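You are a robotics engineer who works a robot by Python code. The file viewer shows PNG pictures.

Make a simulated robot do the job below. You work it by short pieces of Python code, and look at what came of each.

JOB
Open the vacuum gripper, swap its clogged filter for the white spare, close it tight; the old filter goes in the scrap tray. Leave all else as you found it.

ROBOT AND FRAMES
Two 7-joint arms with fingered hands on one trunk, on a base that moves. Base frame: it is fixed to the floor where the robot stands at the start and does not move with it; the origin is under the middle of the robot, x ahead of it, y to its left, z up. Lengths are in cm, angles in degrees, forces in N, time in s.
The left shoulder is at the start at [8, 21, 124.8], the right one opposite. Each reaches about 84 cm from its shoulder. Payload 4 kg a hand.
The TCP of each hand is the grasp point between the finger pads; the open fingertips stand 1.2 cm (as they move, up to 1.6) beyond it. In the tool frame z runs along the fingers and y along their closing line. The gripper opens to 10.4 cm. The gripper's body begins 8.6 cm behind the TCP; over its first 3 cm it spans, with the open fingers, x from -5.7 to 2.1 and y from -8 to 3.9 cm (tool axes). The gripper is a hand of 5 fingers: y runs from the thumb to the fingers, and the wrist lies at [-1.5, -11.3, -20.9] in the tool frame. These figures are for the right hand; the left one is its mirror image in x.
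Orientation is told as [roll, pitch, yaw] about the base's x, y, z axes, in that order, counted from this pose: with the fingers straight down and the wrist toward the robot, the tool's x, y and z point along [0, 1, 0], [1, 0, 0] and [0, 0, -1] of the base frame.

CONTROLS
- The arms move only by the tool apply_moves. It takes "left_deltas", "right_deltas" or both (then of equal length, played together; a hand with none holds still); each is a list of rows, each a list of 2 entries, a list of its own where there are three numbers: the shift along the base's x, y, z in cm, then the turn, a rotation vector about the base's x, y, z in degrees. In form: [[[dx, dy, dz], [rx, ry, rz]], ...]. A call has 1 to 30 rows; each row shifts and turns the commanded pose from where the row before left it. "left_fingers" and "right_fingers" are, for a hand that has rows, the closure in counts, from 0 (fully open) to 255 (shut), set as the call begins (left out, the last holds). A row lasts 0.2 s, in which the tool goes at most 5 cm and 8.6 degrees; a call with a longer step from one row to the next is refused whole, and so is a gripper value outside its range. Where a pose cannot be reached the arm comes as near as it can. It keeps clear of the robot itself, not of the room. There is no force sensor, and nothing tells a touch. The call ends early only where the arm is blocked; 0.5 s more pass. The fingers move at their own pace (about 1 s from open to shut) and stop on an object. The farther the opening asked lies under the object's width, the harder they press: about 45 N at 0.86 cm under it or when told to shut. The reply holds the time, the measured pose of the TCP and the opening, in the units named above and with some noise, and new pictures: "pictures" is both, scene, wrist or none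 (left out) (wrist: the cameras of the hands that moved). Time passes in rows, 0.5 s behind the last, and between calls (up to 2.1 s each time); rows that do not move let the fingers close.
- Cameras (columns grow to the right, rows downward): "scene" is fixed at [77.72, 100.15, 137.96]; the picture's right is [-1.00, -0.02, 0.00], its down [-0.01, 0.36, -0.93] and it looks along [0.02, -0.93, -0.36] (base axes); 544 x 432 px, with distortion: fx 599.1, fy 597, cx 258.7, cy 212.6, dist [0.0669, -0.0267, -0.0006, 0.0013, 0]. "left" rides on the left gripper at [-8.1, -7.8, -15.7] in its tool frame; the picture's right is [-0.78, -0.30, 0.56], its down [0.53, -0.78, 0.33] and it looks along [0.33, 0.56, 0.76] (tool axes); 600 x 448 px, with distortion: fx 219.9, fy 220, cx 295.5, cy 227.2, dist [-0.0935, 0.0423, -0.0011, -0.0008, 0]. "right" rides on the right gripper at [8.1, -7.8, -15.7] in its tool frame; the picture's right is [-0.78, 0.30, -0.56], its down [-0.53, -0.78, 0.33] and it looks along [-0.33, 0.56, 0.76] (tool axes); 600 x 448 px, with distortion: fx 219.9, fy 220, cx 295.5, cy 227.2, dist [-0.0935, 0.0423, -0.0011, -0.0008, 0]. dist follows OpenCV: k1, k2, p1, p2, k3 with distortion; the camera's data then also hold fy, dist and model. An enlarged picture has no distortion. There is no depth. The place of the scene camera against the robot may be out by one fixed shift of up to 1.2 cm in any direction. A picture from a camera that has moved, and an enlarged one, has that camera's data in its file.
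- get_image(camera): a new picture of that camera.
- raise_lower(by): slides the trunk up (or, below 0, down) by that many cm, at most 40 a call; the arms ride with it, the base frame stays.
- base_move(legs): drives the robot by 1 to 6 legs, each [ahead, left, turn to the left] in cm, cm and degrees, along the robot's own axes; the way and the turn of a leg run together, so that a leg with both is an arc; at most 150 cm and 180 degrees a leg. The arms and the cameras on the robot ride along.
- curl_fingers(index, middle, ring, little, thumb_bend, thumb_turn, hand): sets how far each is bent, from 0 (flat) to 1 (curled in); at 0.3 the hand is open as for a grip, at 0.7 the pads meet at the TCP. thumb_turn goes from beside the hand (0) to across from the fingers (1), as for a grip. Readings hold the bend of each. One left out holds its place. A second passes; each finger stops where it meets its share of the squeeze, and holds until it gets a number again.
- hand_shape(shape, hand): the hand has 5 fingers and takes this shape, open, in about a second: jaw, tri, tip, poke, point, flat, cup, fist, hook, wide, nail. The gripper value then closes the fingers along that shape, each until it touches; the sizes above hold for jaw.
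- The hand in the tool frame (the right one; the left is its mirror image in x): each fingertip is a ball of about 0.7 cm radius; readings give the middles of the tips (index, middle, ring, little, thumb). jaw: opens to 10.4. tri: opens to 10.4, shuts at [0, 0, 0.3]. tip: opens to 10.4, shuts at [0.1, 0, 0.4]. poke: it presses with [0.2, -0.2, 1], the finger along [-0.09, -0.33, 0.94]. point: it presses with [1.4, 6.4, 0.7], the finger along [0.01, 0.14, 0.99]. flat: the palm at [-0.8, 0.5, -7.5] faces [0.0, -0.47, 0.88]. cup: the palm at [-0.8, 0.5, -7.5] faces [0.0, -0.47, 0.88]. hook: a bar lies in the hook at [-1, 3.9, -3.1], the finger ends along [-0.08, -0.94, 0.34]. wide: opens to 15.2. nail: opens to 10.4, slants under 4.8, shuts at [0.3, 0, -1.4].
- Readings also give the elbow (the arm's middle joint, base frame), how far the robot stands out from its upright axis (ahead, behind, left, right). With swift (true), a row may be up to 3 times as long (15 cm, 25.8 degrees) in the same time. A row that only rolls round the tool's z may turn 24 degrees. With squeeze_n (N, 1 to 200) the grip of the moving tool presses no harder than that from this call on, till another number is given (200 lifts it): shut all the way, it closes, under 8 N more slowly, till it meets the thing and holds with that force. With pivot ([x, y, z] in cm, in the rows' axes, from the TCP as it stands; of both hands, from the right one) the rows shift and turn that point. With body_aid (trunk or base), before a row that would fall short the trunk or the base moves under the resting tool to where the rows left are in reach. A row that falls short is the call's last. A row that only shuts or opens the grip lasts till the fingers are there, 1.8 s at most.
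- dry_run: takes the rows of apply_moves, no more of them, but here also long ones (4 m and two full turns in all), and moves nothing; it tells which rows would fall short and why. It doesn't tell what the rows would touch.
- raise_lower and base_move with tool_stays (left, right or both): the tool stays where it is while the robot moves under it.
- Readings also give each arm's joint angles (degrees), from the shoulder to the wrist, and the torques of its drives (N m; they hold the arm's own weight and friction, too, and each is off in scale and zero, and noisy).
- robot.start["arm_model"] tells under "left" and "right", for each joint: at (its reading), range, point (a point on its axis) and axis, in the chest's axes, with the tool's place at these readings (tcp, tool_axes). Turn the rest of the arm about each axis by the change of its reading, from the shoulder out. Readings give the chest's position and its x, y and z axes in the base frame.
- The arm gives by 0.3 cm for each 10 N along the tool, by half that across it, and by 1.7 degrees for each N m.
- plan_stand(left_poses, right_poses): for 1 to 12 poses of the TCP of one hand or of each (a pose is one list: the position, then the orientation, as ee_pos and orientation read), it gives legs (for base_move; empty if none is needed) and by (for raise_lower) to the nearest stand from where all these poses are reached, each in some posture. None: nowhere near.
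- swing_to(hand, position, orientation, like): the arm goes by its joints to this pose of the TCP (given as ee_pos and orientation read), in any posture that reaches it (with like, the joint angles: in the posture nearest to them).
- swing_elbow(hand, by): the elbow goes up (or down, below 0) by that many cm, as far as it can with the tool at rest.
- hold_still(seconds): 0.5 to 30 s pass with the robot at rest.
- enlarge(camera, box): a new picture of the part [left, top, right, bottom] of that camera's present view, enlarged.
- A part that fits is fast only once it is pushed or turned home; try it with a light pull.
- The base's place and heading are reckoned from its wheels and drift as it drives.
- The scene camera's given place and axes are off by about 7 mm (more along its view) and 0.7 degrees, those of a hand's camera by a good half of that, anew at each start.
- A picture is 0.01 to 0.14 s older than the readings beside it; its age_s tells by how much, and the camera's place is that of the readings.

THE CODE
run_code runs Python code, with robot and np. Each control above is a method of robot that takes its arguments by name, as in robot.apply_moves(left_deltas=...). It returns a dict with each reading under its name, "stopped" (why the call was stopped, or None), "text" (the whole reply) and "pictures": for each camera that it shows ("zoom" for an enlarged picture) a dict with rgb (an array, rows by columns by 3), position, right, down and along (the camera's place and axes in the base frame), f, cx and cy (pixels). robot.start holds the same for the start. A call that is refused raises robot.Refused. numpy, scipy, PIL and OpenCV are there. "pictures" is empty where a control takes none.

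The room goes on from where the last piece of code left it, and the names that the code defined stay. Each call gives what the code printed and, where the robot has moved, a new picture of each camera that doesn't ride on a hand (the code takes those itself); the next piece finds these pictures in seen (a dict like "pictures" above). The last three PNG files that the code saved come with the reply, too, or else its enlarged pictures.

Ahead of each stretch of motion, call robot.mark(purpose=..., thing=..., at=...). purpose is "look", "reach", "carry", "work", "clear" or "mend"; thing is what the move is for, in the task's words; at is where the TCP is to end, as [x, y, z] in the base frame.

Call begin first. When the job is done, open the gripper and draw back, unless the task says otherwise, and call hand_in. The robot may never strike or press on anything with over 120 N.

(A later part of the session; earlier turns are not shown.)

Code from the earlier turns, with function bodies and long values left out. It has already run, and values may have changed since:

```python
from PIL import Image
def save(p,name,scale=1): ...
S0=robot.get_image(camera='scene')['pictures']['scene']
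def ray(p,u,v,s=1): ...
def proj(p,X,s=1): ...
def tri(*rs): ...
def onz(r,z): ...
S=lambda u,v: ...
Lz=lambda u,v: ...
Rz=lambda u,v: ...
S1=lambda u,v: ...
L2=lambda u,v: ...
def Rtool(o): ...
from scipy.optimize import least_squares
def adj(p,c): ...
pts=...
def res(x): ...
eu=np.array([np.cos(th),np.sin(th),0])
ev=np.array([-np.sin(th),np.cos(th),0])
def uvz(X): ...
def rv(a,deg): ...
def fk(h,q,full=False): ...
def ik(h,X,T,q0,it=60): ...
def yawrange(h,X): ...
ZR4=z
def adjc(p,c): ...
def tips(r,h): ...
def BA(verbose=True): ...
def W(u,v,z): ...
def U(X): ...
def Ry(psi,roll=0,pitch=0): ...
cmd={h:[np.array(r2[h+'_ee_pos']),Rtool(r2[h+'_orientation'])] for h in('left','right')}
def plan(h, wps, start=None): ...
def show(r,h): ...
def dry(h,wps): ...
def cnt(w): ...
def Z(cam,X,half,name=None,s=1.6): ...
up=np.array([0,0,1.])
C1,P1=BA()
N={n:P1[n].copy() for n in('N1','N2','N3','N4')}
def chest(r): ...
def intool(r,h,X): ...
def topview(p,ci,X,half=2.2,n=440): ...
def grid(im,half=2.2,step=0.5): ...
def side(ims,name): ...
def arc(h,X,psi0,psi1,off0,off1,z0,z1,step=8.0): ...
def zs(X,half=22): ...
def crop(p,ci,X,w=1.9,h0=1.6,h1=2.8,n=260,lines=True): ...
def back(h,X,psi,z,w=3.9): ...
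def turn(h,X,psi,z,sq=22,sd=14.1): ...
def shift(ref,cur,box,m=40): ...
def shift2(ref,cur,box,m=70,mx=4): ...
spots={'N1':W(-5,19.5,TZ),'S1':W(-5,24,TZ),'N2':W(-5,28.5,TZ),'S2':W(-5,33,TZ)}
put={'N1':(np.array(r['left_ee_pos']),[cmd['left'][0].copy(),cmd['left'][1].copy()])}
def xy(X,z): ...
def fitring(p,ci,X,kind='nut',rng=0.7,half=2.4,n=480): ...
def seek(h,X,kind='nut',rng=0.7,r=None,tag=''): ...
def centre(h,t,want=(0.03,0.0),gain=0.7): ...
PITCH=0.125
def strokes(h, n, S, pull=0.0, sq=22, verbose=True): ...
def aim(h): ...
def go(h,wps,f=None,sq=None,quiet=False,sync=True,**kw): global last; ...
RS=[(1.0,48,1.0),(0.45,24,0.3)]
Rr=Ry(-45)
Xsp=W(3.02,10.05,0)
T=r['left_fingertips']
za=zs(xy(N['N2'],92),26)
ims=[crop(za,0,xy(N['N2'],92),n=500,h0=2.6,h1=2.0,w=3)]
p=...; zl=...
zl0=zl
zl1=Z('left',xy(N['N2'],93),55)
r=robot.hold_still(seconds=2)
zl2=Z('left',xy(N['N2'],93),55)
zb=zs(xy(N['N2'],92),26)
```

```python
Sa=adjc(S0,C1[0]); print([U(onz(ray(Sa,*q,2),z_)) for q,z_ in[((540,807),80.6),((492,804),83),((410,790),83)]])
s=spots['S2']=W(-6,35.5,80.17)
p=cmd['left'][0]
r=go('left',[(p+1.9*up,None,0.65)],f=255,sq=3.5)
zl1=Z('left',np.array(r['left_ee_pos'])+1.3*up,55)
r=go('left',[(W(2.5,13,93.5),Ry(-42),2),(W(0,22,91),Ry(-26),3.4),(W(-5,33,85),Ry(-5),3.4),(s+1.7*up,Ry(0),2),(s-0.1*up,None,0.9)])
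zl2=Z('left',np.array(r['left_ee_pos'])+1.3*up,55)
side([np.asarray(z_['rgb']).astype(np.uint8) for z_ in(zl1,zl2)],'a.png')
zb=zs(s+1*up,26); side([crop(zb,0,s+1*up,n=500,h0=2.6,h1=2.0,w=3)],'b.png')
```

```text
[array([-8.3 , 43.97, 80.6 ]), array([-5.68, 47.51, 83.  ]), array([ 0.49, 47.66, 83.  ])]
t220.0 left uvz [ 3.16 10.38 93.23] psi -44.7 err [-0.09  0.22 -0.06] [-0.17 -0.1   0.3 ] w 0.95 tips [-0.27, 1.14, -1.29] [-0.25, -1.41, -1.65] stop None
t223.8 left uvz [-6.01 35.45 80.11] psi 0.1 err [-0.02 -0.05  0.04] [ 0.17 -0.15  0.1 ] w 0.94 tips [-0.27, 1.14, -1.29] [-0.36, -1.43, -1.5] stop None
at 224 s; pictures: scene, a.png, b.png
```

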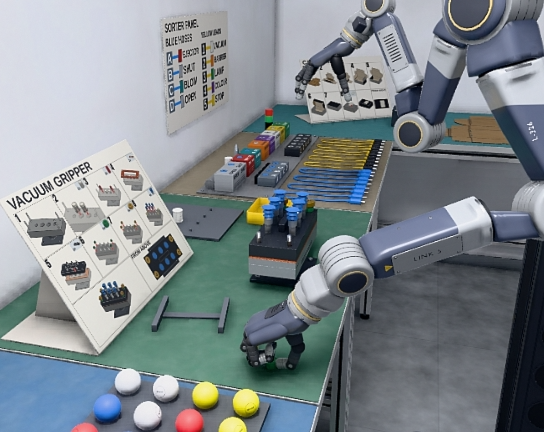

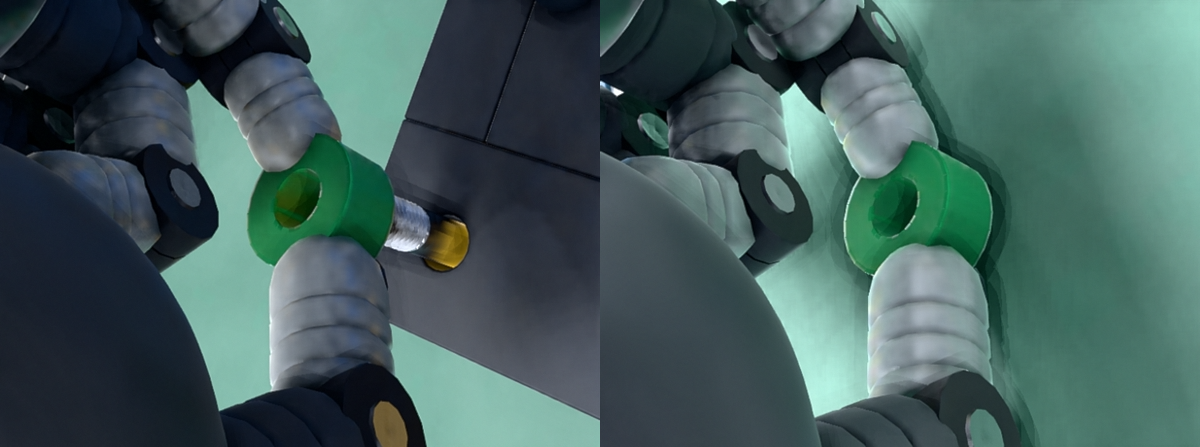

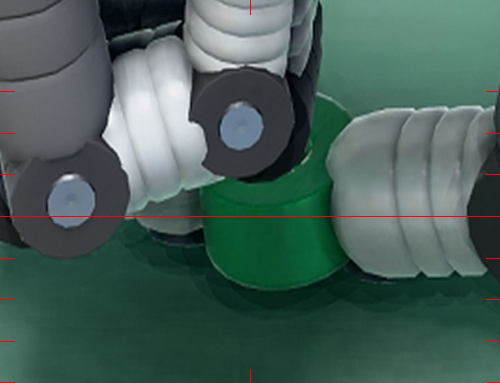

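```python
r=go('left',[(xy(s,79.5),None,0.35)])
za=zs(s+1*up,26)
robot.mark(purpose='clear',thing='left rear spacer',at=list(s+5*up))
r=go('left',[(None,None)],f=cnt(3.2))
a=seek('left',s+1.0*up,RS); put['S2']=a[0]
zb=zs(s+1*up,26); side([crop(z_,0,s+1*up,n=500,h0=2.6,h1=2.0,w=3) for z_ in(za,zb)],'a.png'); side([a[2]],'b.png')
```

```text
t224.6 left uvz [-6.07 35.34 79.59] psi 0.1 err [-0.1  -0.14  0.09] [ 0.17 -0.15  0.1 ] w 0.94 tips [-0.27, 1.14, -1.29] [-0.36, -1.43, -1.5] stop None
t226.0 left uvz [-6.09 35.33 79.59] psi 0.1 err [-0.12 -0.14  0.09] [ 0.17 -0.15  0.1 ] w 3.12 tips [-0.19, 2.24, -1.27] [-0.25, -2.41, -1.47] stop None
   seen uvz [-6.02 35.06 81.17] phase 0 score 0.78 in tool [-0.26  0.06 -1.58]
at 226 s; pictures: scene, a.png, b.png
```

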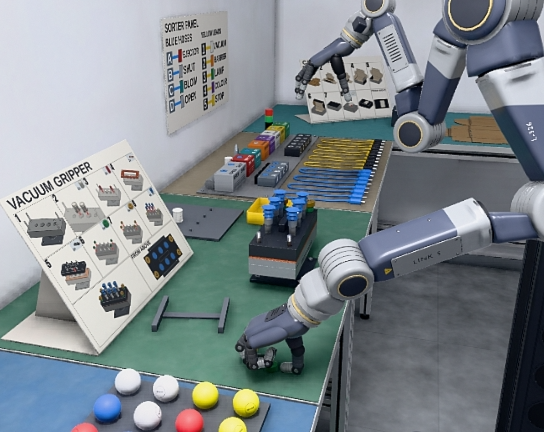

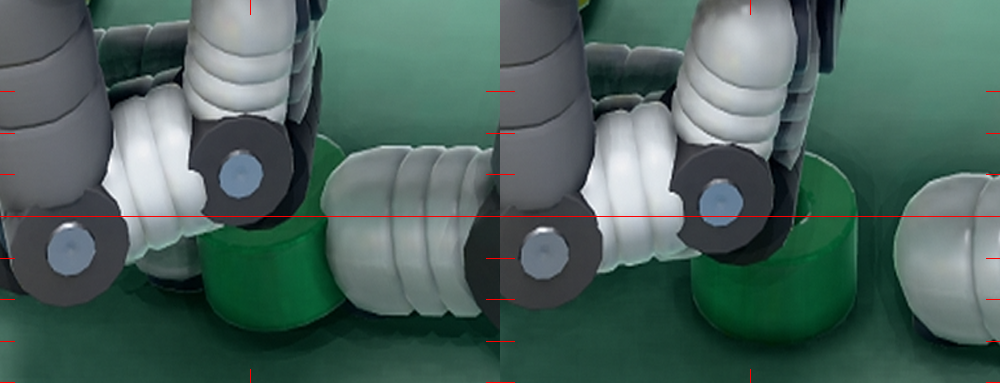

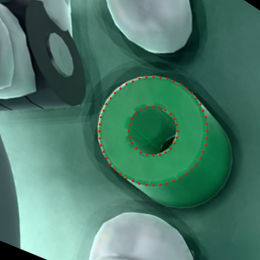

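```python
r=go('left',[(s+5.5*up,None,3)])
robot.mark(purpose='reach',thing='right front nut',at=list(N['N3']-0.3*up))
r=robot.hand_shape(shape='tri',hand='right'); last=r
r=go('right',[(W(-3,-14,102),Ry(-45),4),(xy(N['N3'],98.3),Ry(-60),2.8),(None,None)],f=cnt(3.9)); r7=r
print(r['right_fingertips'],r['right_joint angles'],r['right_elbow'])
ZR5=Z('right',N['N3']+2*up,80,'a.png'); ZS20=Z('scene',N['N3']+2.5*up,32,'b.png')
print(proj(adjc(ZR5,C1[2]),tips(r,'right')[[0,1,4]],1.6),proj(adjc(ZR5,C1[2]),[N['N3'],N['N4']],1.6),ZR5['f'])
print(proj(adjc(ZS20,C1[0]),tips(r,'right')[[0,1,4]],1.6),proj(adjc(ZS20,C1[0]),N['N3'],1.6))
a=seek('right',N['N3']); side([a[2]],'c.png')
```

```text
t227.1 left uvz [-5.95 35.44 85.71] psi 0.1 err [ 0.04 -0.07  0.04] [ 0.27 -0.17  0.1 ] w 3.14 tips [-0.19, 2.24, -1.27] [-0.25, -2.41, -1.47] stop None
   resync [-0.06  0.01  0.09]
t230.9 right uvz [-2.96 -9.91 98.37] psi -59.7 err [0.13 0.07 0.07] [0.04 0.22 0.3 ] w 4.01 tips [0.91, 2.55, 0.39] [0.04, -2.63, 0.28] stop None
[[0.91, 2.55, 0.39], [-0.88, 2.69, 0.28], [-2.49, -0.66, -5.51], [-3.65, -0.9, -6.2], [0.04, -2.63, 0.28]] [-28.0, 11.5, -14.2, 101.1, -37.4, -115.5, 85.9] [40.68, -30.82, 106.18]
[[564.84 156.54]
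 [653.83 203.55]
 [507.13 478.34]] [[428.86 370.99]
 [252.56  79.6 ]] 793.4
[[339.   196.46]
 [439.01 179.26]
 [492.74 280.52]] [[440.17 500.42]]
   seen uvz [ -2.87 -10.17  93.41] phase 0 score 0.84 in tool [-0.04  0.28  4.96]
at 231 s; pictures: scene, a.png, b.png, c.png
```

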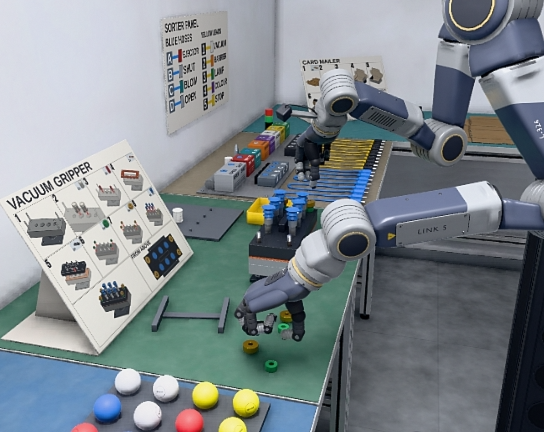

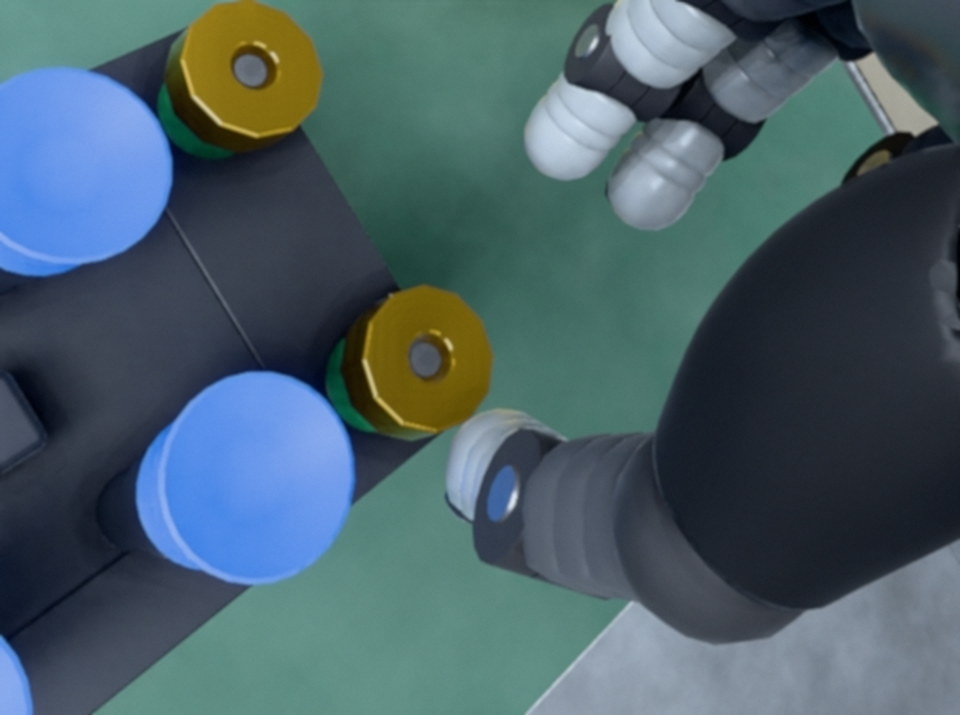

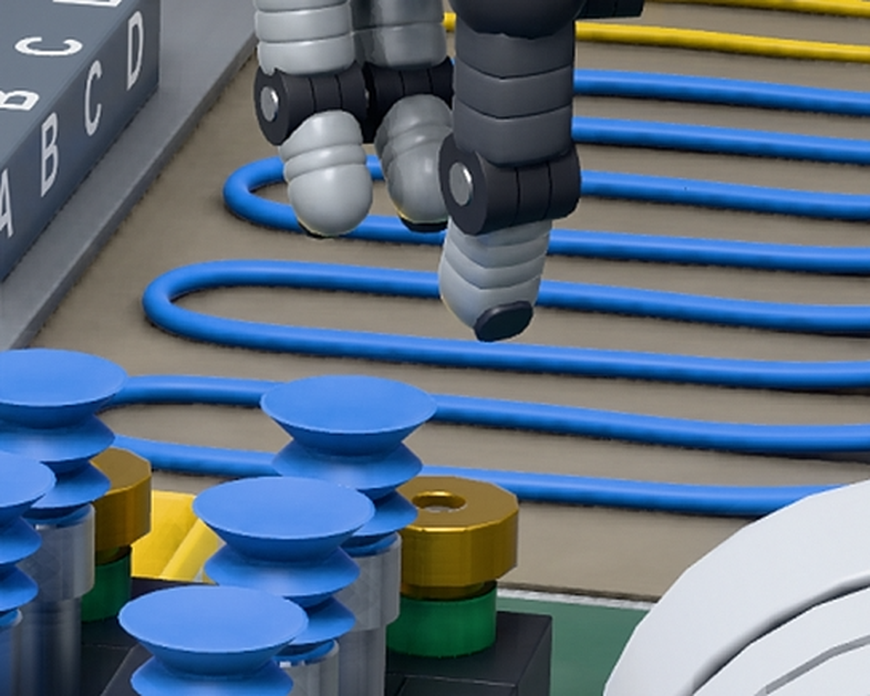

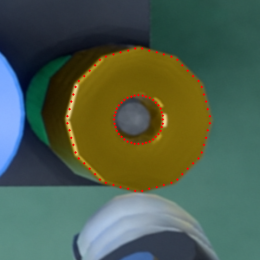

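```python
T7=tips(r7,'right')
obs=[(ZR5,T7[0],566,139,3),(ZR5,T7[1],650,188,3),(ZR5,T7[4],503,463,6),(ZR5,N['N3'],430,357,5),(ZR5,N['N4'],255,67,5),(ZR5,P1['c3'],258,478,6),(ZR5,P1['c6'],67,165,7)]
for n in pts:
    for c,u,v in pts[n]:
        if c=='R4': obs.append((ZR4,P1[n],u,v,3))
def rs(c): return np.r_[c[:3]/0.4,c[3:]/0.4,np.ravel([(proj(adjc(p,c),X,1.6)[0]-[u,v])/sg for p,X,u,v,sg in obs])]
so=least_squares(rs,C1[2]); print(C1[2],so.x); print(so.fun); C1[2]=so.x
a=seek('right',N['N3']); a4=seek('right',N['N4'])
```

```text
[-0.05  0.4  -0.49  0.2  -0.26 -0.21] [ 0.05  0.73 -0.46  0.48 -0.47  0.25]
[ 0.12  1.82 -1.16  1.2  -1.17  0.62 -0.78  1.13  1.11  0.45  0.74 -0.09 -0.04  0.69 -0.72  0.6   0.25 -1.24 -0.45 -0.05  0.22 -0.64 -0.31 -0.28  0.01 -0.17
 -0.68  0.15 -0.65 -0.05 -0.42 -0.41 -0.14 -0.42 -0.22 -0.59 -0.38 -0.32  0.91  0.34 -0.39 -0.42  0.29 -0.53]
   seen uvz [ -3.02 -10.05  93.41] phase 0 score 0.85 in tool [-0.11  0.09  4.96]
   seen uvz [  3.17 -10.09  93.4 ] phase 0 score 0.88 in tool [5.21 3.25 4.94]
at 231 s; pictures: 443_zoom.png, 445_zoom.png
```

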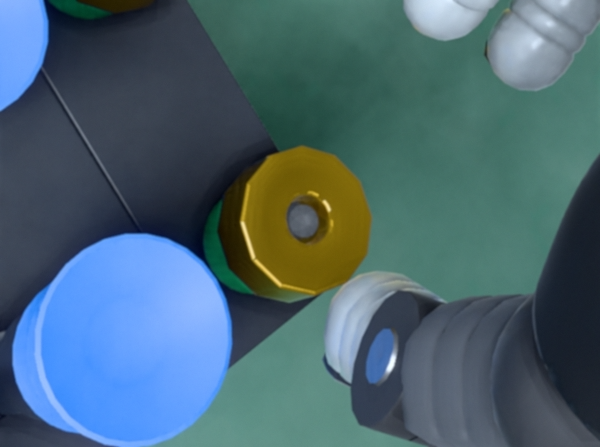

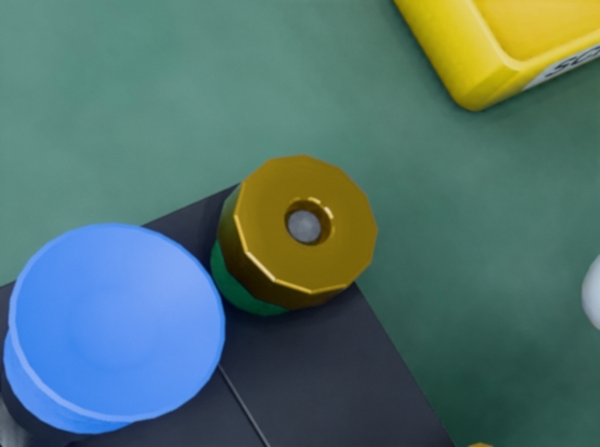

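```python
def centre(h,t,want=None,gain=0.7):
    if want is None: want=(0.03 if h=='left' else -0.03,0.0)
    d=np.array([t[0]-want[0],t[1]-want[1],0])*gain; return cmd[h][1]@d
Xs=cmd['right'][0]+centre('right',a[3])
r=go('right',[(xy(Xs,95.5),None,3),(xy(Xs,93.28),None,1.3),(None,None)])
a=seek('right',N['N3']); za=zs(N['N3'])
zc=Z('right',N['N3']+2*up,90,'b.png'); side([crop(za,0,N['N3'],n=500,w=3.5,h0=4,h1=2.8)],'a.png'); print(r['right_joint angles'])
```

```text
t232.1 right uvz [-3.02 -9.99 93.3 ] psi -59.7 err [0.09 0.09 0.02] [0.04 0.22 0.3 ] w 4.01 tips [0.91, 2.55, 0.39] [0.04, -2.63, 0.28] stop None
   seen uvz [-3.29 -9.92 93.41] phase 29 score 0.73 in tool [-0.2  -0.19 -0.11]
[-27.9, 7.7, -13.9, 95.0, -36.1, -107.2, 91.9]
at 232 s; pictures: scene, b.png, a.png
```

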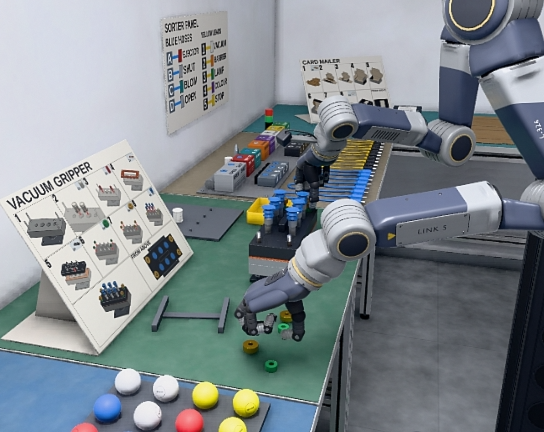

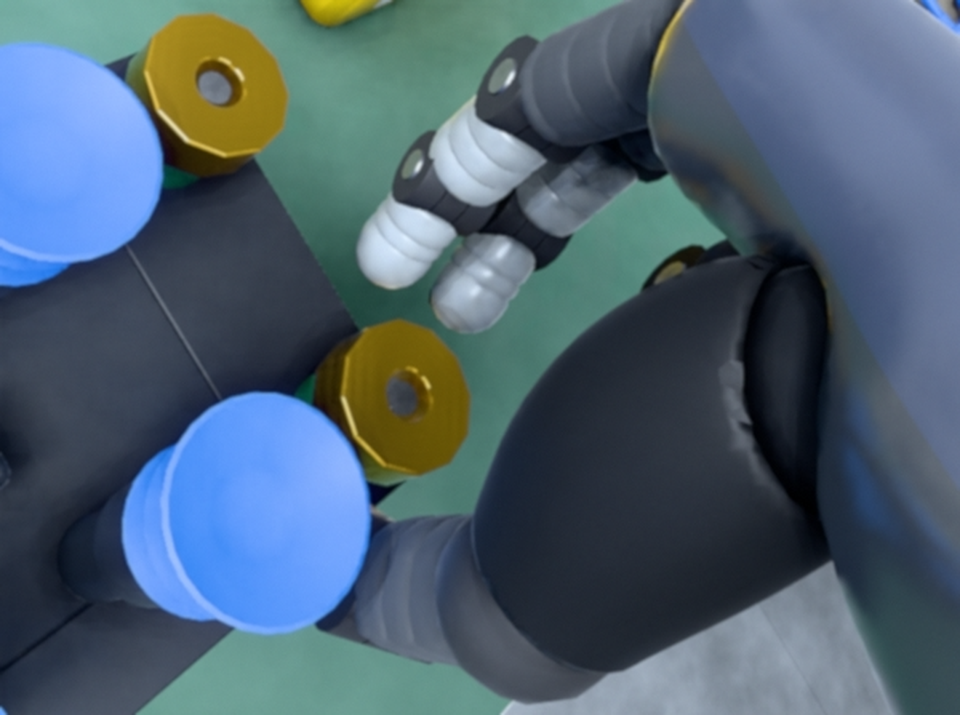

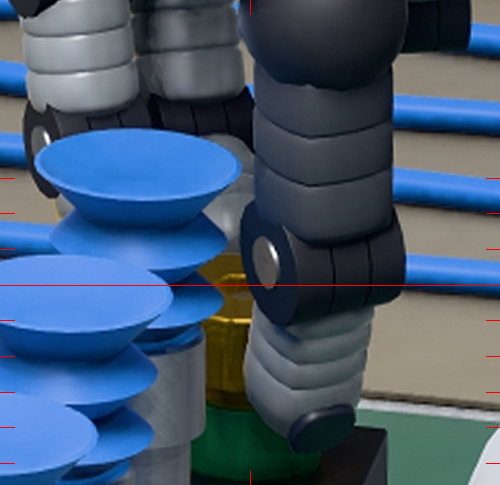

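```python
Xs=cmd['right'][0]+centre('right',a[3])
r=go('right',[(Xs,Ry(-58))])
robot.mark(purpose='work',thing='right front nut',at=list(xy(N['N3'],93.3)))
Xe=N['N3']*0.6+Xs*0.4
r=go('right',[(None,None),(None,None),(xy(Xs*0.8+Xe*0.2,93.29),Ry(-38),4,7),(xy(Xe,93.31),Ry(38),4,13.1)],f=255,sq=22); print(r['right_fingertips'],r['right_joint angles'])
a=seek('right',N['N3']+0.03*up); zb=zs(N['N3'])
zc=Z('right',N['N3']+2*up,90,'b.png'); side([crop(ZS20,0,N['N3']),crop(zb,0,N['N3'])],'a.png'); side([a[2]],'c.png')
```

```text
t232.8 right uvz [-3.11 -9.95 93.27] psi -58.1 err [ 0.16  0.05 -0.01] [-0.07 -0.13 -0.1 ] w 4.01 tips [0.91, 2.55, 0.39] [0.04, -2.63, 0.28] stop None
t236.4 right uvz [ -3.23 -10.08  93.35] psi 38.2 err [-0.11 -0.04  0.04] [-0.02 -0.45  0.2 ] w 1.83 tips [0.88, 1.51, 0.25] [0.06, -1.67, 0.3] stop None
[[0.88, 1.51, 0.25], [-0.8, 1.7, 0.27], [-2.49, -0.38, -6.53], [-3.71, -0.5, -6.95], [0.06, -1.67, 0.3]] [-23.6, -9.7, 14.6, 110.3, 20.5, -68.1, -30.4]
   seen uvz [ -3.01 -10.33  93.44] phase 3 score 0.77 in tool [-0.33  0.02 -0.09]
at 236 s; pictures: scene, b.png, a.png, c.png
```

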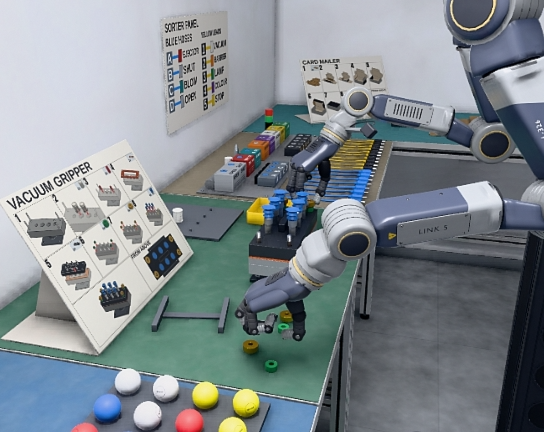

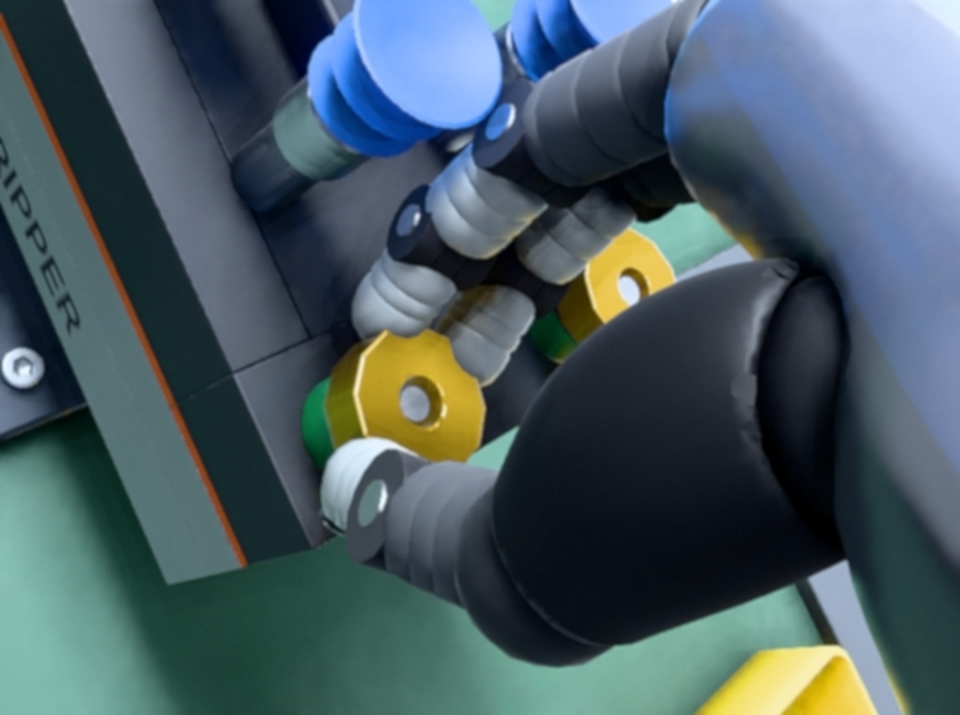

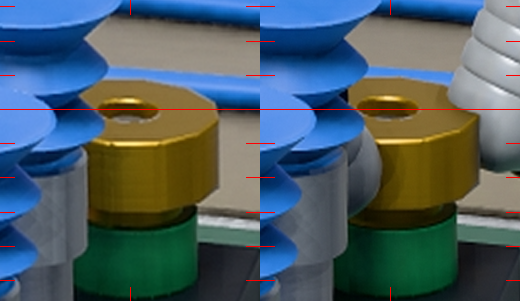

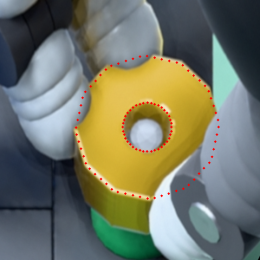

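```python
S3=dict(nut='N3',psi0=-58,psi1=38,Xs=Xs.copy(),Xe=Xe+centre('right',a[3],gain=0.6),turned=94,deep=0.15)
ref3=crop(zb,0,N['N3'],lines=False)
tv=strokes('right',11,S3,sq=20)
zb=zs(N['N3']); side([crop(zb,0,N['N3'],n=400)],'a.png'); side(tv,'b.png'); print(shift2(ref3,crop(zb,0,N['N3'],lines=False),(98,90,162,124),mx=6))
```

```text
t242.3 turned 191 slip 1 ph 2>9 sc 0.75 0.79 start [ 0.09 -0.09 -0.07] end [ 0.03 -0.12 -0.14] w 1.73 psi 38.1 zerr 0.01
t248.3 turned 283 slip -4 ph 4>6 sc 0.74 0.83 start [ 0.09 -0.   -0.09] end [ 0.02 -0.06 -0.2 ] w 1.87 psi 38.3 zerr -0.05
t254.4 turned 371 slip -8 ph 9>7 sc 0.74 0.82 start [-0.13 -0.04 -0.04] end [ 0.08 -0.03 -0.05] w 1.87 psi 37.9 zerr 0.10
t260.6 turned 463 slip -4 ph 13>15 sc 0.73 0.81 start [-0.03  0.02 -0.15] end [-0.03 -0.17 -0.18] w 1.89 psi 37.9 zerr -0.03
t266.6 turned 554 slip -5 ph 16>17 sc 0.77 0.80 start [ 0.17  0.02 -0.17] end [-0.11 -0.15 -0.25] w 1.72 psi 37.7 zerr -0.10
t272.9 turned 649 slip -1 ph 15>20 sc 0.71 0.81 start [ 0.05 -0.01 -0.15] end [-0.09 -0.22 -0.2 ] w 1.71 psi 38.0 zerr -0.05
t278.9 turned 737 slip -8 ph 15>13 sc 0.70 0.76 start [-0.11  0.04 -0.23] end [-0.26 -0.23 -0.15] w 1.74 psi 38.0 zerr 0.00
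t284.6 turned 820 slip -13 ph 13>6 sc 0.73 0.79 start [ 0.01  0.08 -0.2 ] end [-0.29 -0.04 -0.21] w 1.82 psi 38.0 zerr -0.06
t290.2 turned 929 slip 13 ph 11>0 sc 0.72 0.77 start [-0.1  -0.04 -0.19] end [-0.3  -0.01 -0.26] w 1.78 psi 38.1 zerr -0.11
t295.8 turned 1026 slip 1 ph 1>8 sc 0.72 0.81 start [-0.14  0.03 -0.05] end [ 0.26 -0.04 -0.16] w 1.53 psi 38.1 zerr -0.01
t301.6 turned 1120 slip -2 ph 9>13 sc 0.66 0.82 start [-0.14 -0.05 -0.2 ] end [ 0.13 -0.12 -0.14] w 1.68 psi 37.8 zerr 0.01
(np.float64(-0.014619883040935672), np.float64(0.3448023302861821), 0.9414510130882263)
at 302 s; pictures: scene, a.png, b.png
```

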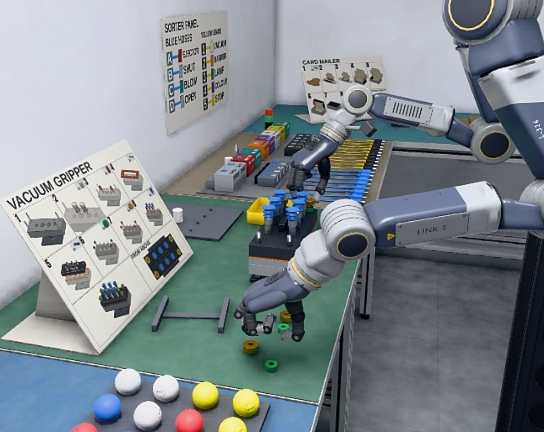

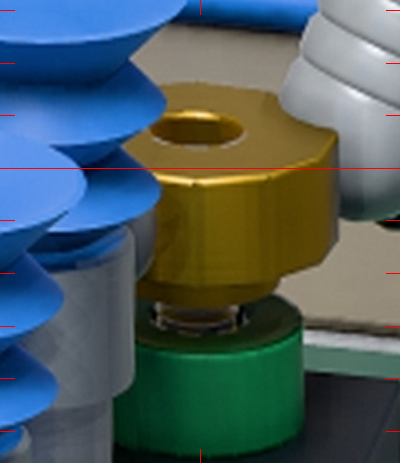

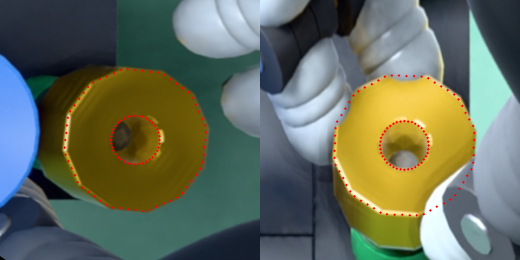

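```python
S3['turned']=1088; S3['deep']=0.17
ref3=crop(zb,0,N['N3'],lines=False); ims=[]
for k in range(3):
    tv=strokes('right',1,S3,pull=0.22,sq=12)
    z=zs(N['N3']); d=shift2(ref3,crop(z,0,N['N3'],lines=False),(100,66,162,102),mx=10); ims.append(crop(z,0,N['N3'])); print(np.round(d,3),0.378+d[1])
    if 0.378+d[1]>S3['turned']/360*PITCH+0.06 or d[2]<0.6: break
side(ims,'a.png'); side(tv,'b.png'); print(last['right_fingertips'])
```

```text
t307.6 turned 1179 slip -5 ph 10>11 sc 0.72 0.87 start [-0.11  0.05 -0.35] end [-0.02  0.01 -0.18] w 2.02 psi 37.7 zerr -0.23
[0.   0.03 0.99] 0.41002239781269556
t313.4 turned 1271 slip -4 ph 13>15 sc 0.72 0.82 start [ 0.    0.09 -0.07] end [-0.09  0.02  0.1 ] w 1.88 psi 38.0 zerr 0.05
[0.   0.23 0.93] 0.6106515292999339
[[1.06, 1.89, 0.35], [-0.83, 1.64, 0.37], [-2.54, -0.41, -6.59], [-3.68, -0.59, -7.03], [0.14, -1.51, 0.32]]
at 313 s; pictures: scene, a.png, b.png
```

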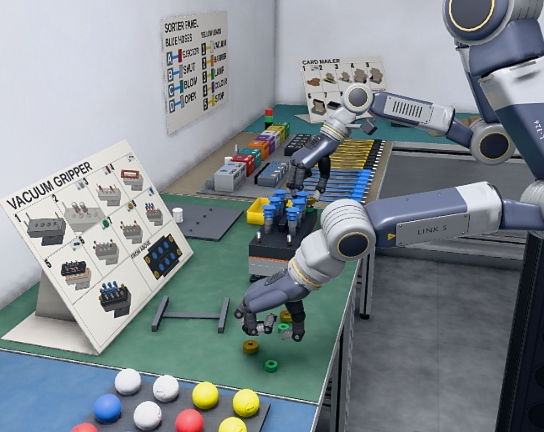

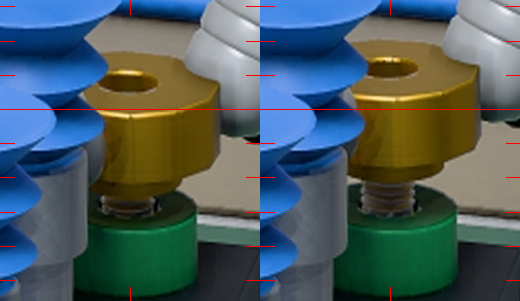

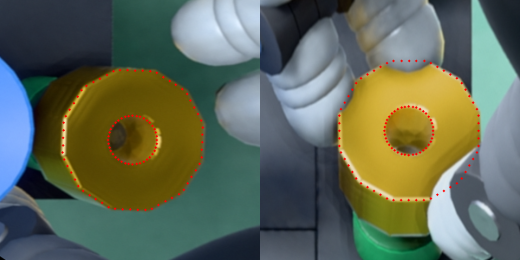

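```python
TZ=80.17
spots.update(N3=W(-6,-19,TZ),N4=W(-6,-23.5,TZ),S3=W(-6,-28,TZ),S4=W(-6,-35.5,TZ))
s=spots['N3']; robot.mark(purpose='carry',thing='right front nut',at=list(s+1.3*up))
p=cmd['right'][0].copy()
r=go('right',[(p+1.0*up,None,0.5),(p+2.0*up,None,1.0),(W(-4,-14,96),Ry(30),3),(W(-5.7,-18.3,92),Ry(16),4),(s+5.5*up,Ry(0),4),(s+2.1*up,None,2),(None,None)])
a=seek('right',np.array(r['right_ee_pos'])+0.07*up)
zl=Z('right',np.array(r['right_ee_pos']),60,'b.png'); side([a[2]],'a.png'); print(r['right_fingertips'])
```

```text
resync [-0.07 -0.03  0.  ]
t317.1 right uvz [ -5.91 -18.71  82.44] psi -0.3 err [0.16 0.26 0.17] [ 0.08  0.29 -0.3 ] w 2.01 tips [0.76, 1.66, 0.3] [0.01, -1.75, 0.21] stop None
   seen uvz [ -6.   -18.76  82.51] phase 9 score 0.79 in tool [-0.05 -0.09 -0.07]
[[0.76, 1.66, 0.3], [-0.77, 1.61, 0.26], [-2.54, -0.41, -6.59], [-3.68, -0.59, -7.03], [0.01, -1.75, 0.21]]
at 317 s; pictures: scene, b.png, a.png
```

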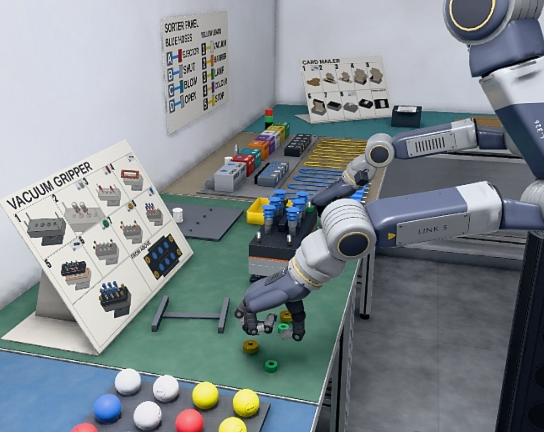

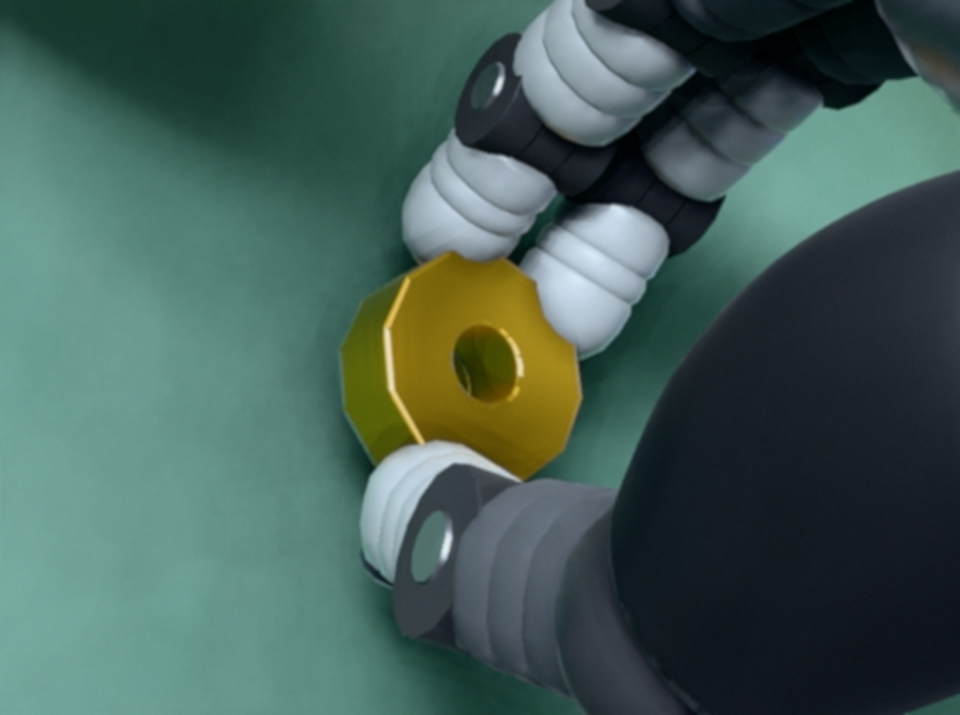

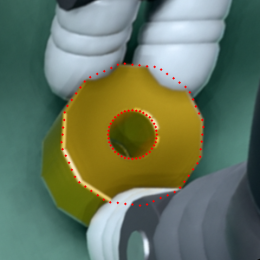

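```python
r=go('right',[(s+1.15*up,None,0.5)])
robot.mark(purpose='clear',thing='right front nut',at=list(s+5*up))
r=go('right',[(None,None)],f=cnt(3.9))
a=seek('right',s+1.4*up); put['N3']=a[0]; tv=[a[2]]
robot.mark(purpose='reach',thing='right rear nut',at=list(xy(N['N4'],93.3)))
r=go('right',[(s+5*up,None,3),(W(-3.5,-18,93),Ry(-14),4.5),(W(1.5,-14,98.3),Ry(-34),4),(xy(N['N4'],98.3),Ry(-44),3),(None,None)])
a=seek('right',N['N4']); tv.append(a[2]); side(tv,'a.png'); zc=Z('right',N['N4']+2*up,90,'b.png')
```

```text
t317.9 right uvz [ -5.98 -18.86  81.38] psi -0.3 err [0.05 0.13 0.06] [ 0.05  0.19 -0.3 ] w 2.02 tips [0.76, 1.66, 0.3] [0.01, -1.75, 0.21] stop None
   resync [0.05 0.02 0.07]
t319.4 right uvz [ -6.01 -18.85  81.34] psi -0.3 err [-0.02  0.13 -0.05] [ 0.08  0.29 -0.3 ] w 3.98 tips [0.94, 2.73, 0.44] [0.05, -2.66, 0.24] stop None
   seen uvz [ -6.03 -18.81  81.57] phase 12 score 0.86 in tool [ 0.04 -0.02 -0.23]
t322.0 right uvz [ 2.96 -9.97 98.41] psi -44.4 err [-0.16  0.09  0.11] [ 0.12  0.19 -0.4 ] w 3.99 tips [0.94, 2.73, 0.44] [0.05, -2.66, 0.24] stop None
   seen uvz [  2.93 -10.02  93.4 ] phase 0 score 0.79 in tool [-0.05  0.02  5.01]
at 322 s; pictures: scene, a.png, b.png
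```

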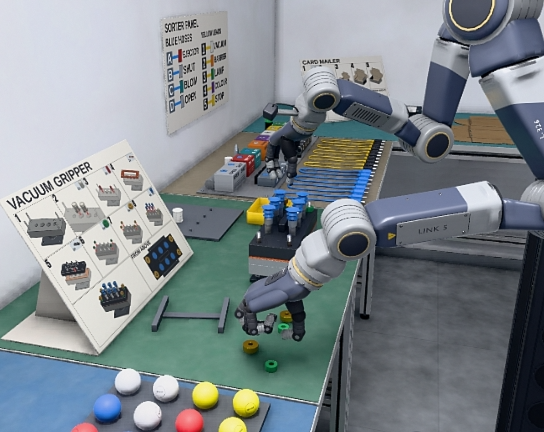

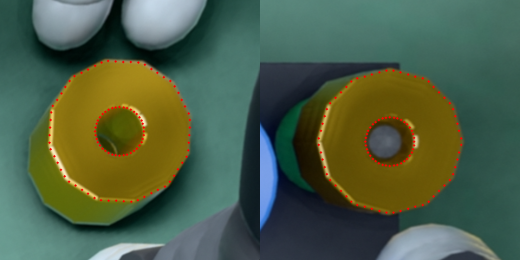

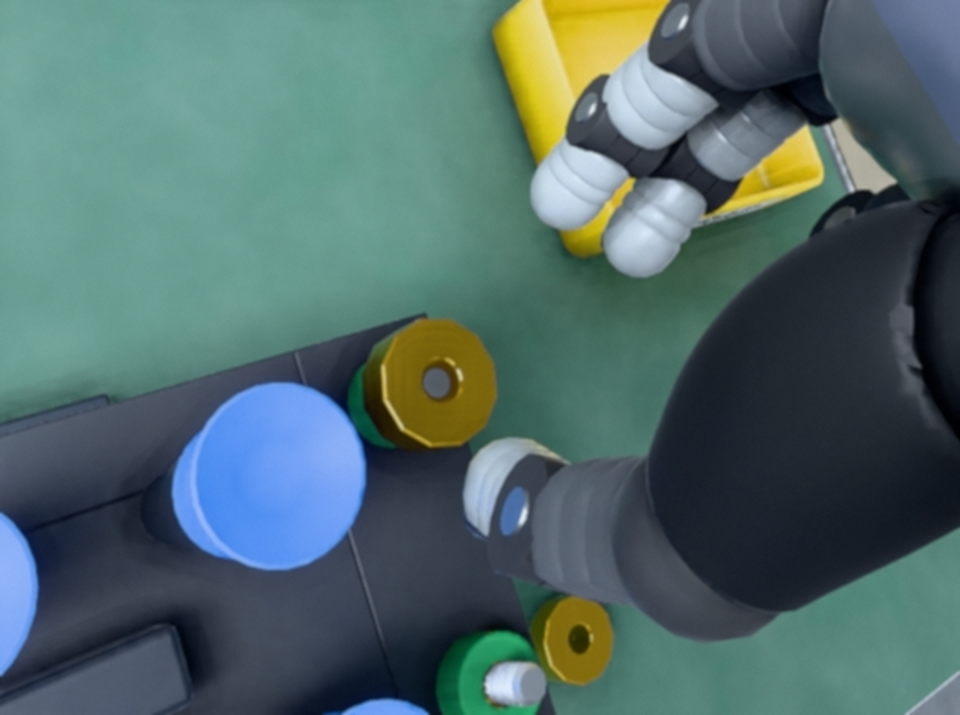

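```python
ZS21=zs(N['N4'])
Xs=cmd['right'][0]+centre('right',a[3])
r=go('right',[(xy(Xs,95.5),None,3),(xy(Xs,93.26),None,1.3),(None,None)])
a=seek('right',N['N4']); tv=[a[2]]
if np.hypot(*a[3][:2])>0.15:
    Xs=cmd['right'][0]+centre('right',a[3]); r=go('right',[(Xs,None)])
robot.mark(purpose='work',thing='right rear nut',at=list(xy(N['N4'],93.3)))
Xe=N['N4']*0.5+Xs*0.5+0.1*eu-0.1*ev
r=go('right',[(None,None),(None,None),(xy(Xs*0.8+Xe*0.2,93.27),Ry(-24),4,7),(xy(Xe,93.29),Ry(52),4,13.1)],f=255,sq=22); print(r['right_fingertips'],r['right_joint angles'])
a=seek('right',N['N4']+0.03*up); zb=zs(N['N4']); tv.append(a[2])
zc=Z('right',N['N4']+2*up,90,'b.png'); side([crop(ZS21,0,N['N4']),crop(zb,0,N['N4'])],'a.png'); side(tv,'c.png')
```

```text
t323.0 right uvz [  3.02 -10.02  93.19] psi -44.3 err [-0.11  0.05 -0.07] [ 0.12  0.19 -0.3 ] w 3.99 tips [0.94, 2.73, 0.44] [0.05, -2.66, 0.24] stop None
   seen uvz [ 2.99 -9.98 93.4 ] phase 0 score 0.70 in tool [ 0.01 -0.05 -0.21]
t326.2 right uvz [  3.23 -10.21  93.28] psi 51.7 err [-0.03 -0.08 -0.01] [ 0.08 -0.44 -0.3 ] w 1.64 tips [1.03, 1.49, 0.4] [-0.03, -1.69, 0.23] stop None
[[1.03, 1.49, 0.4], [-0.87, 1.4, 0.35], [-2.49, -0.45, -6.39], [-3.74, -0.55, -7.03], [-0.03, -1.69, 0.23]] [11.4, 7.2, -14.3, 95.4, 29.6, -77.0, -48.8]
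   seen uvz [  3.02 -10.15  93.43] phase 27 score 0.85 in tool [ 0.21 -0.09 -0.16]
at 326 s; pictures: scene, b.png, a.png, c.png
```

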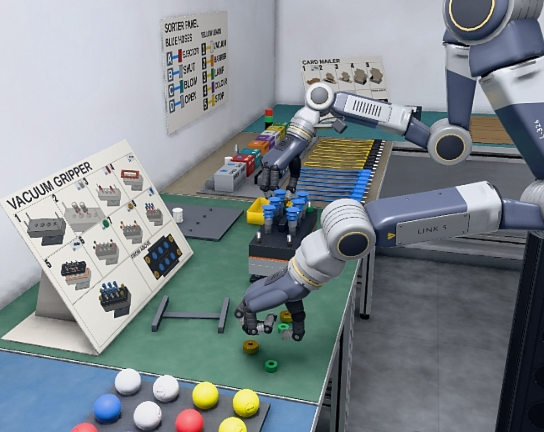

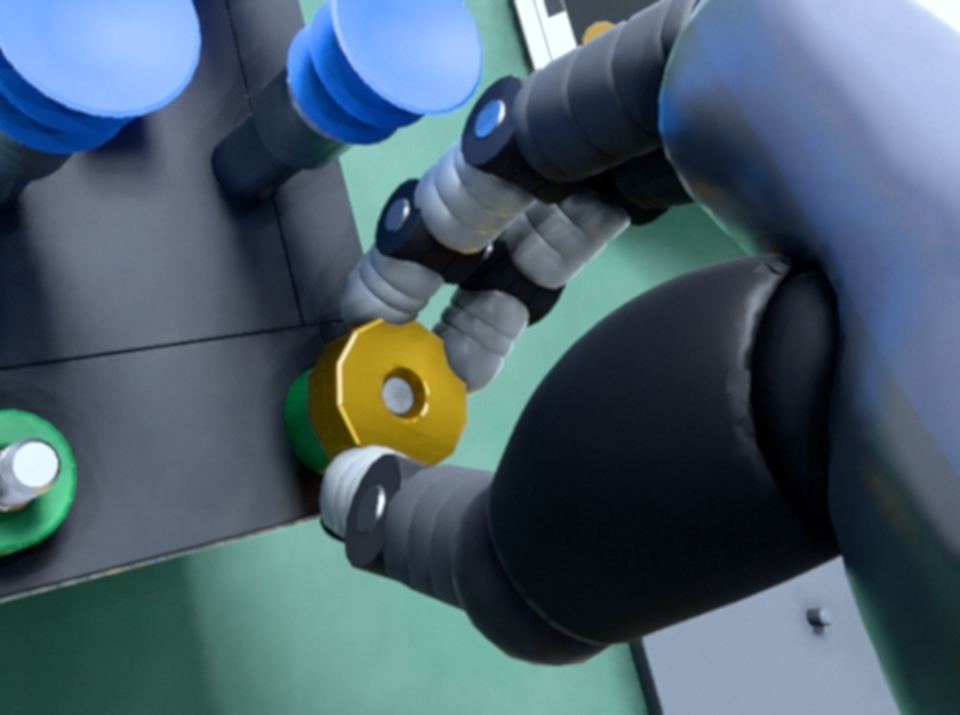

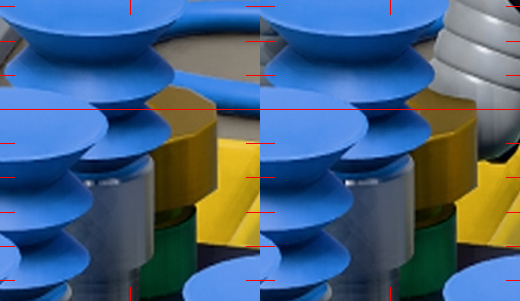

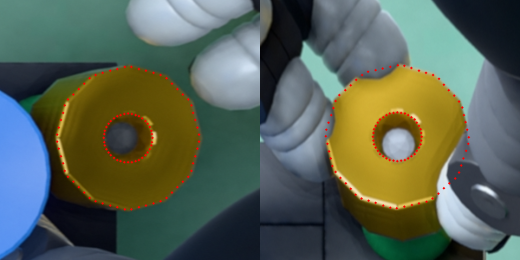

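```python
S4=dict(nut='N4',psi0=-44,psi1=52,Xs=Xs.copy(),Xe=Xe+centre('right',a[3],gain=0.6),turned=87,deep=0.15)
tv=strokes('right',11,S4,sq=20)
zb=zs(N['N4']); side([crop(ZS21,0,N['N4'],n=400),crop(zb,0,N['N4'],n=400)],'a.png'); side(tv,'b.png')
```

```text
t332.1 turned 183 slip 0 ph 0>6 sc 0.73 0.80 start [ 0.05 -0.12 -0.15] end [-0.14 -0.45 -0.16] w 1.57 psi 52.0 zerr -0.01
t338.1 turned 279 slip 0 ph 8>14 sc 0.71 0.81 start [-0.14 -0.25 -0.15] end [-0.25 -0.09 -0.3 ] w 1.48 psi 51.8 zerr -0.15
t343.5 turned 363 slip -12 ph 12>6 sc 0.72 0.85 start [ 0.15 -0.06 -0.13] end [ 0.03 -0.14 -0.3 ] w 1.7 psi 51.9 zerr -0.14
t349.6 turned 454 slip -5 ph 14>15 sc 0.72 0.79 start [ 0.15  0.06 -0.1 ] end [-0.17 -0.2  -0.16] w 1.83 psi 51.8 zerr -0.01
t355.9 turned 543 slip -7 ph 15>14 sc 0.72 0.78 start [-0.12 -0.05 -0.08] end [-0.16 -0.13 -0.2 ] w 1.76 psi 52.0 zerr -0.04
t361.5 turned 634 slip -5 ph 15>16 sc 0.71 0.77 start [-0.18  0.26 -0.06] end [-0.23  0.03 -0.02] w 1.55 psi 52.0 zerr 0.13
t367.2 turned 739 slip 9 ph 15>0 sc 0.70 0.77 start [-0.03 -0.06 -0.1 ] end [-0.13 -0.15 -0.08] w 1.74 psi 51.8 zerr 0.07
t373.1 turned 823 slip -12 ph 12>6 sc 0.70 0.82 start [-0.16 -0.05 -0.15] end [-0.06 -0.04 -0.16] w 1.9 psi 51.7 zerr -0.01
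t378.4 turned 906 slip -13 ph 13>6 sc 0.71 0.83 start [-0.2  -0.01 -0.24] end [ 0.01 -0.04 -0.21] w 1.88 psi 52.0 zerr -0.06
t384.5 turned 996 slip -6 ph 11>11 sc 0.67 0.86 start [-0.    0.08 -0.08] end [ 0.03  0.09 -0.17] w 1.94 psi 51.7 zerr -0.02
t389.9 turned 1078 slip -14 ph 13>5 sc 0.68 0.80 start [-0.07 -0.11 -0.28] end [-0.01  0.08 -0.14] w 1.71 psi 51.5 zerr 0.01
at 390 s; pictures: scene, a.png, b.png
```

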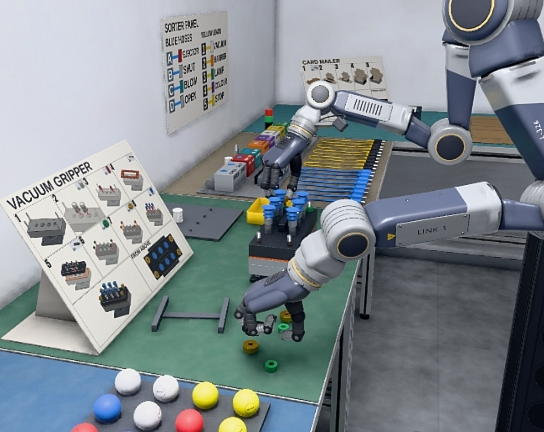

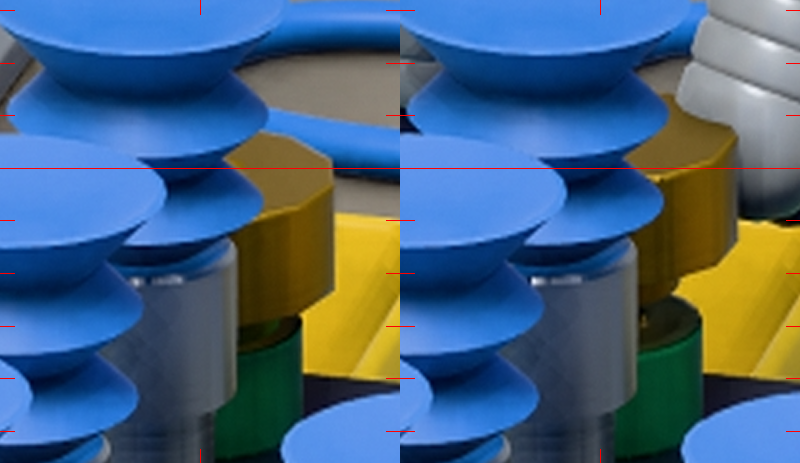

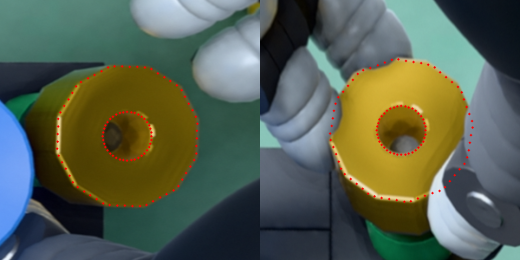

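```python
S4['deep']=0.17
ref4=crop(zb,0,N['N4'],lines=False); ims=[]
for k in range(3):
    tv=strokes('right',1,S4,pull=0.22,sq=12)
    z=zs(N['N4']); d=shift2(ref4,crop(z,0,N['N4'],lines=False),(172,140,226,190),m=40,mx=6); ims.append(crop(z,0,N['N4'])); print(np.round(d,3),0.372+d[1])
    if 0.372+d[1]>S4['turned']/360*PITCH+0.07 or d[2]<0.6: break
side(ims,'a.png'); side(tv,'b.png'); print(last['right_fingertips'],last['right_ee_pos'])
```

```text
t396.0 turned 1167 slip -7 ph 11>10 sc 0.66 0.90 start [-0.01  0.05 -0.25] end [ 0.05  0.34 -0.17] w 1.97 psi 51.3 zerr -0.22
[0.   0.04 0.97] 0.4077217921151055
t401.7 turned 1264 slip 1 ph 12>19 sc 0.70 0.89 start [ 0.1  -0.11 -0.1 ] end [-0.13  0.07  0.08] w 1.88 psi 51.6 zerr 0.03
[0.03 0.26 0.95] 0.6336739732741612
[[1.06, 1.68, 0.42], [-0.81, 1.7, 0.37], [-2.48, -0.52, -6.52], [-3.7, -0.64, -6.96], [-0.03, -1.67, 0.22]] [74.84, -29.97, 93.92]
at 402 s; pictures: scene, a.png, b.png
```

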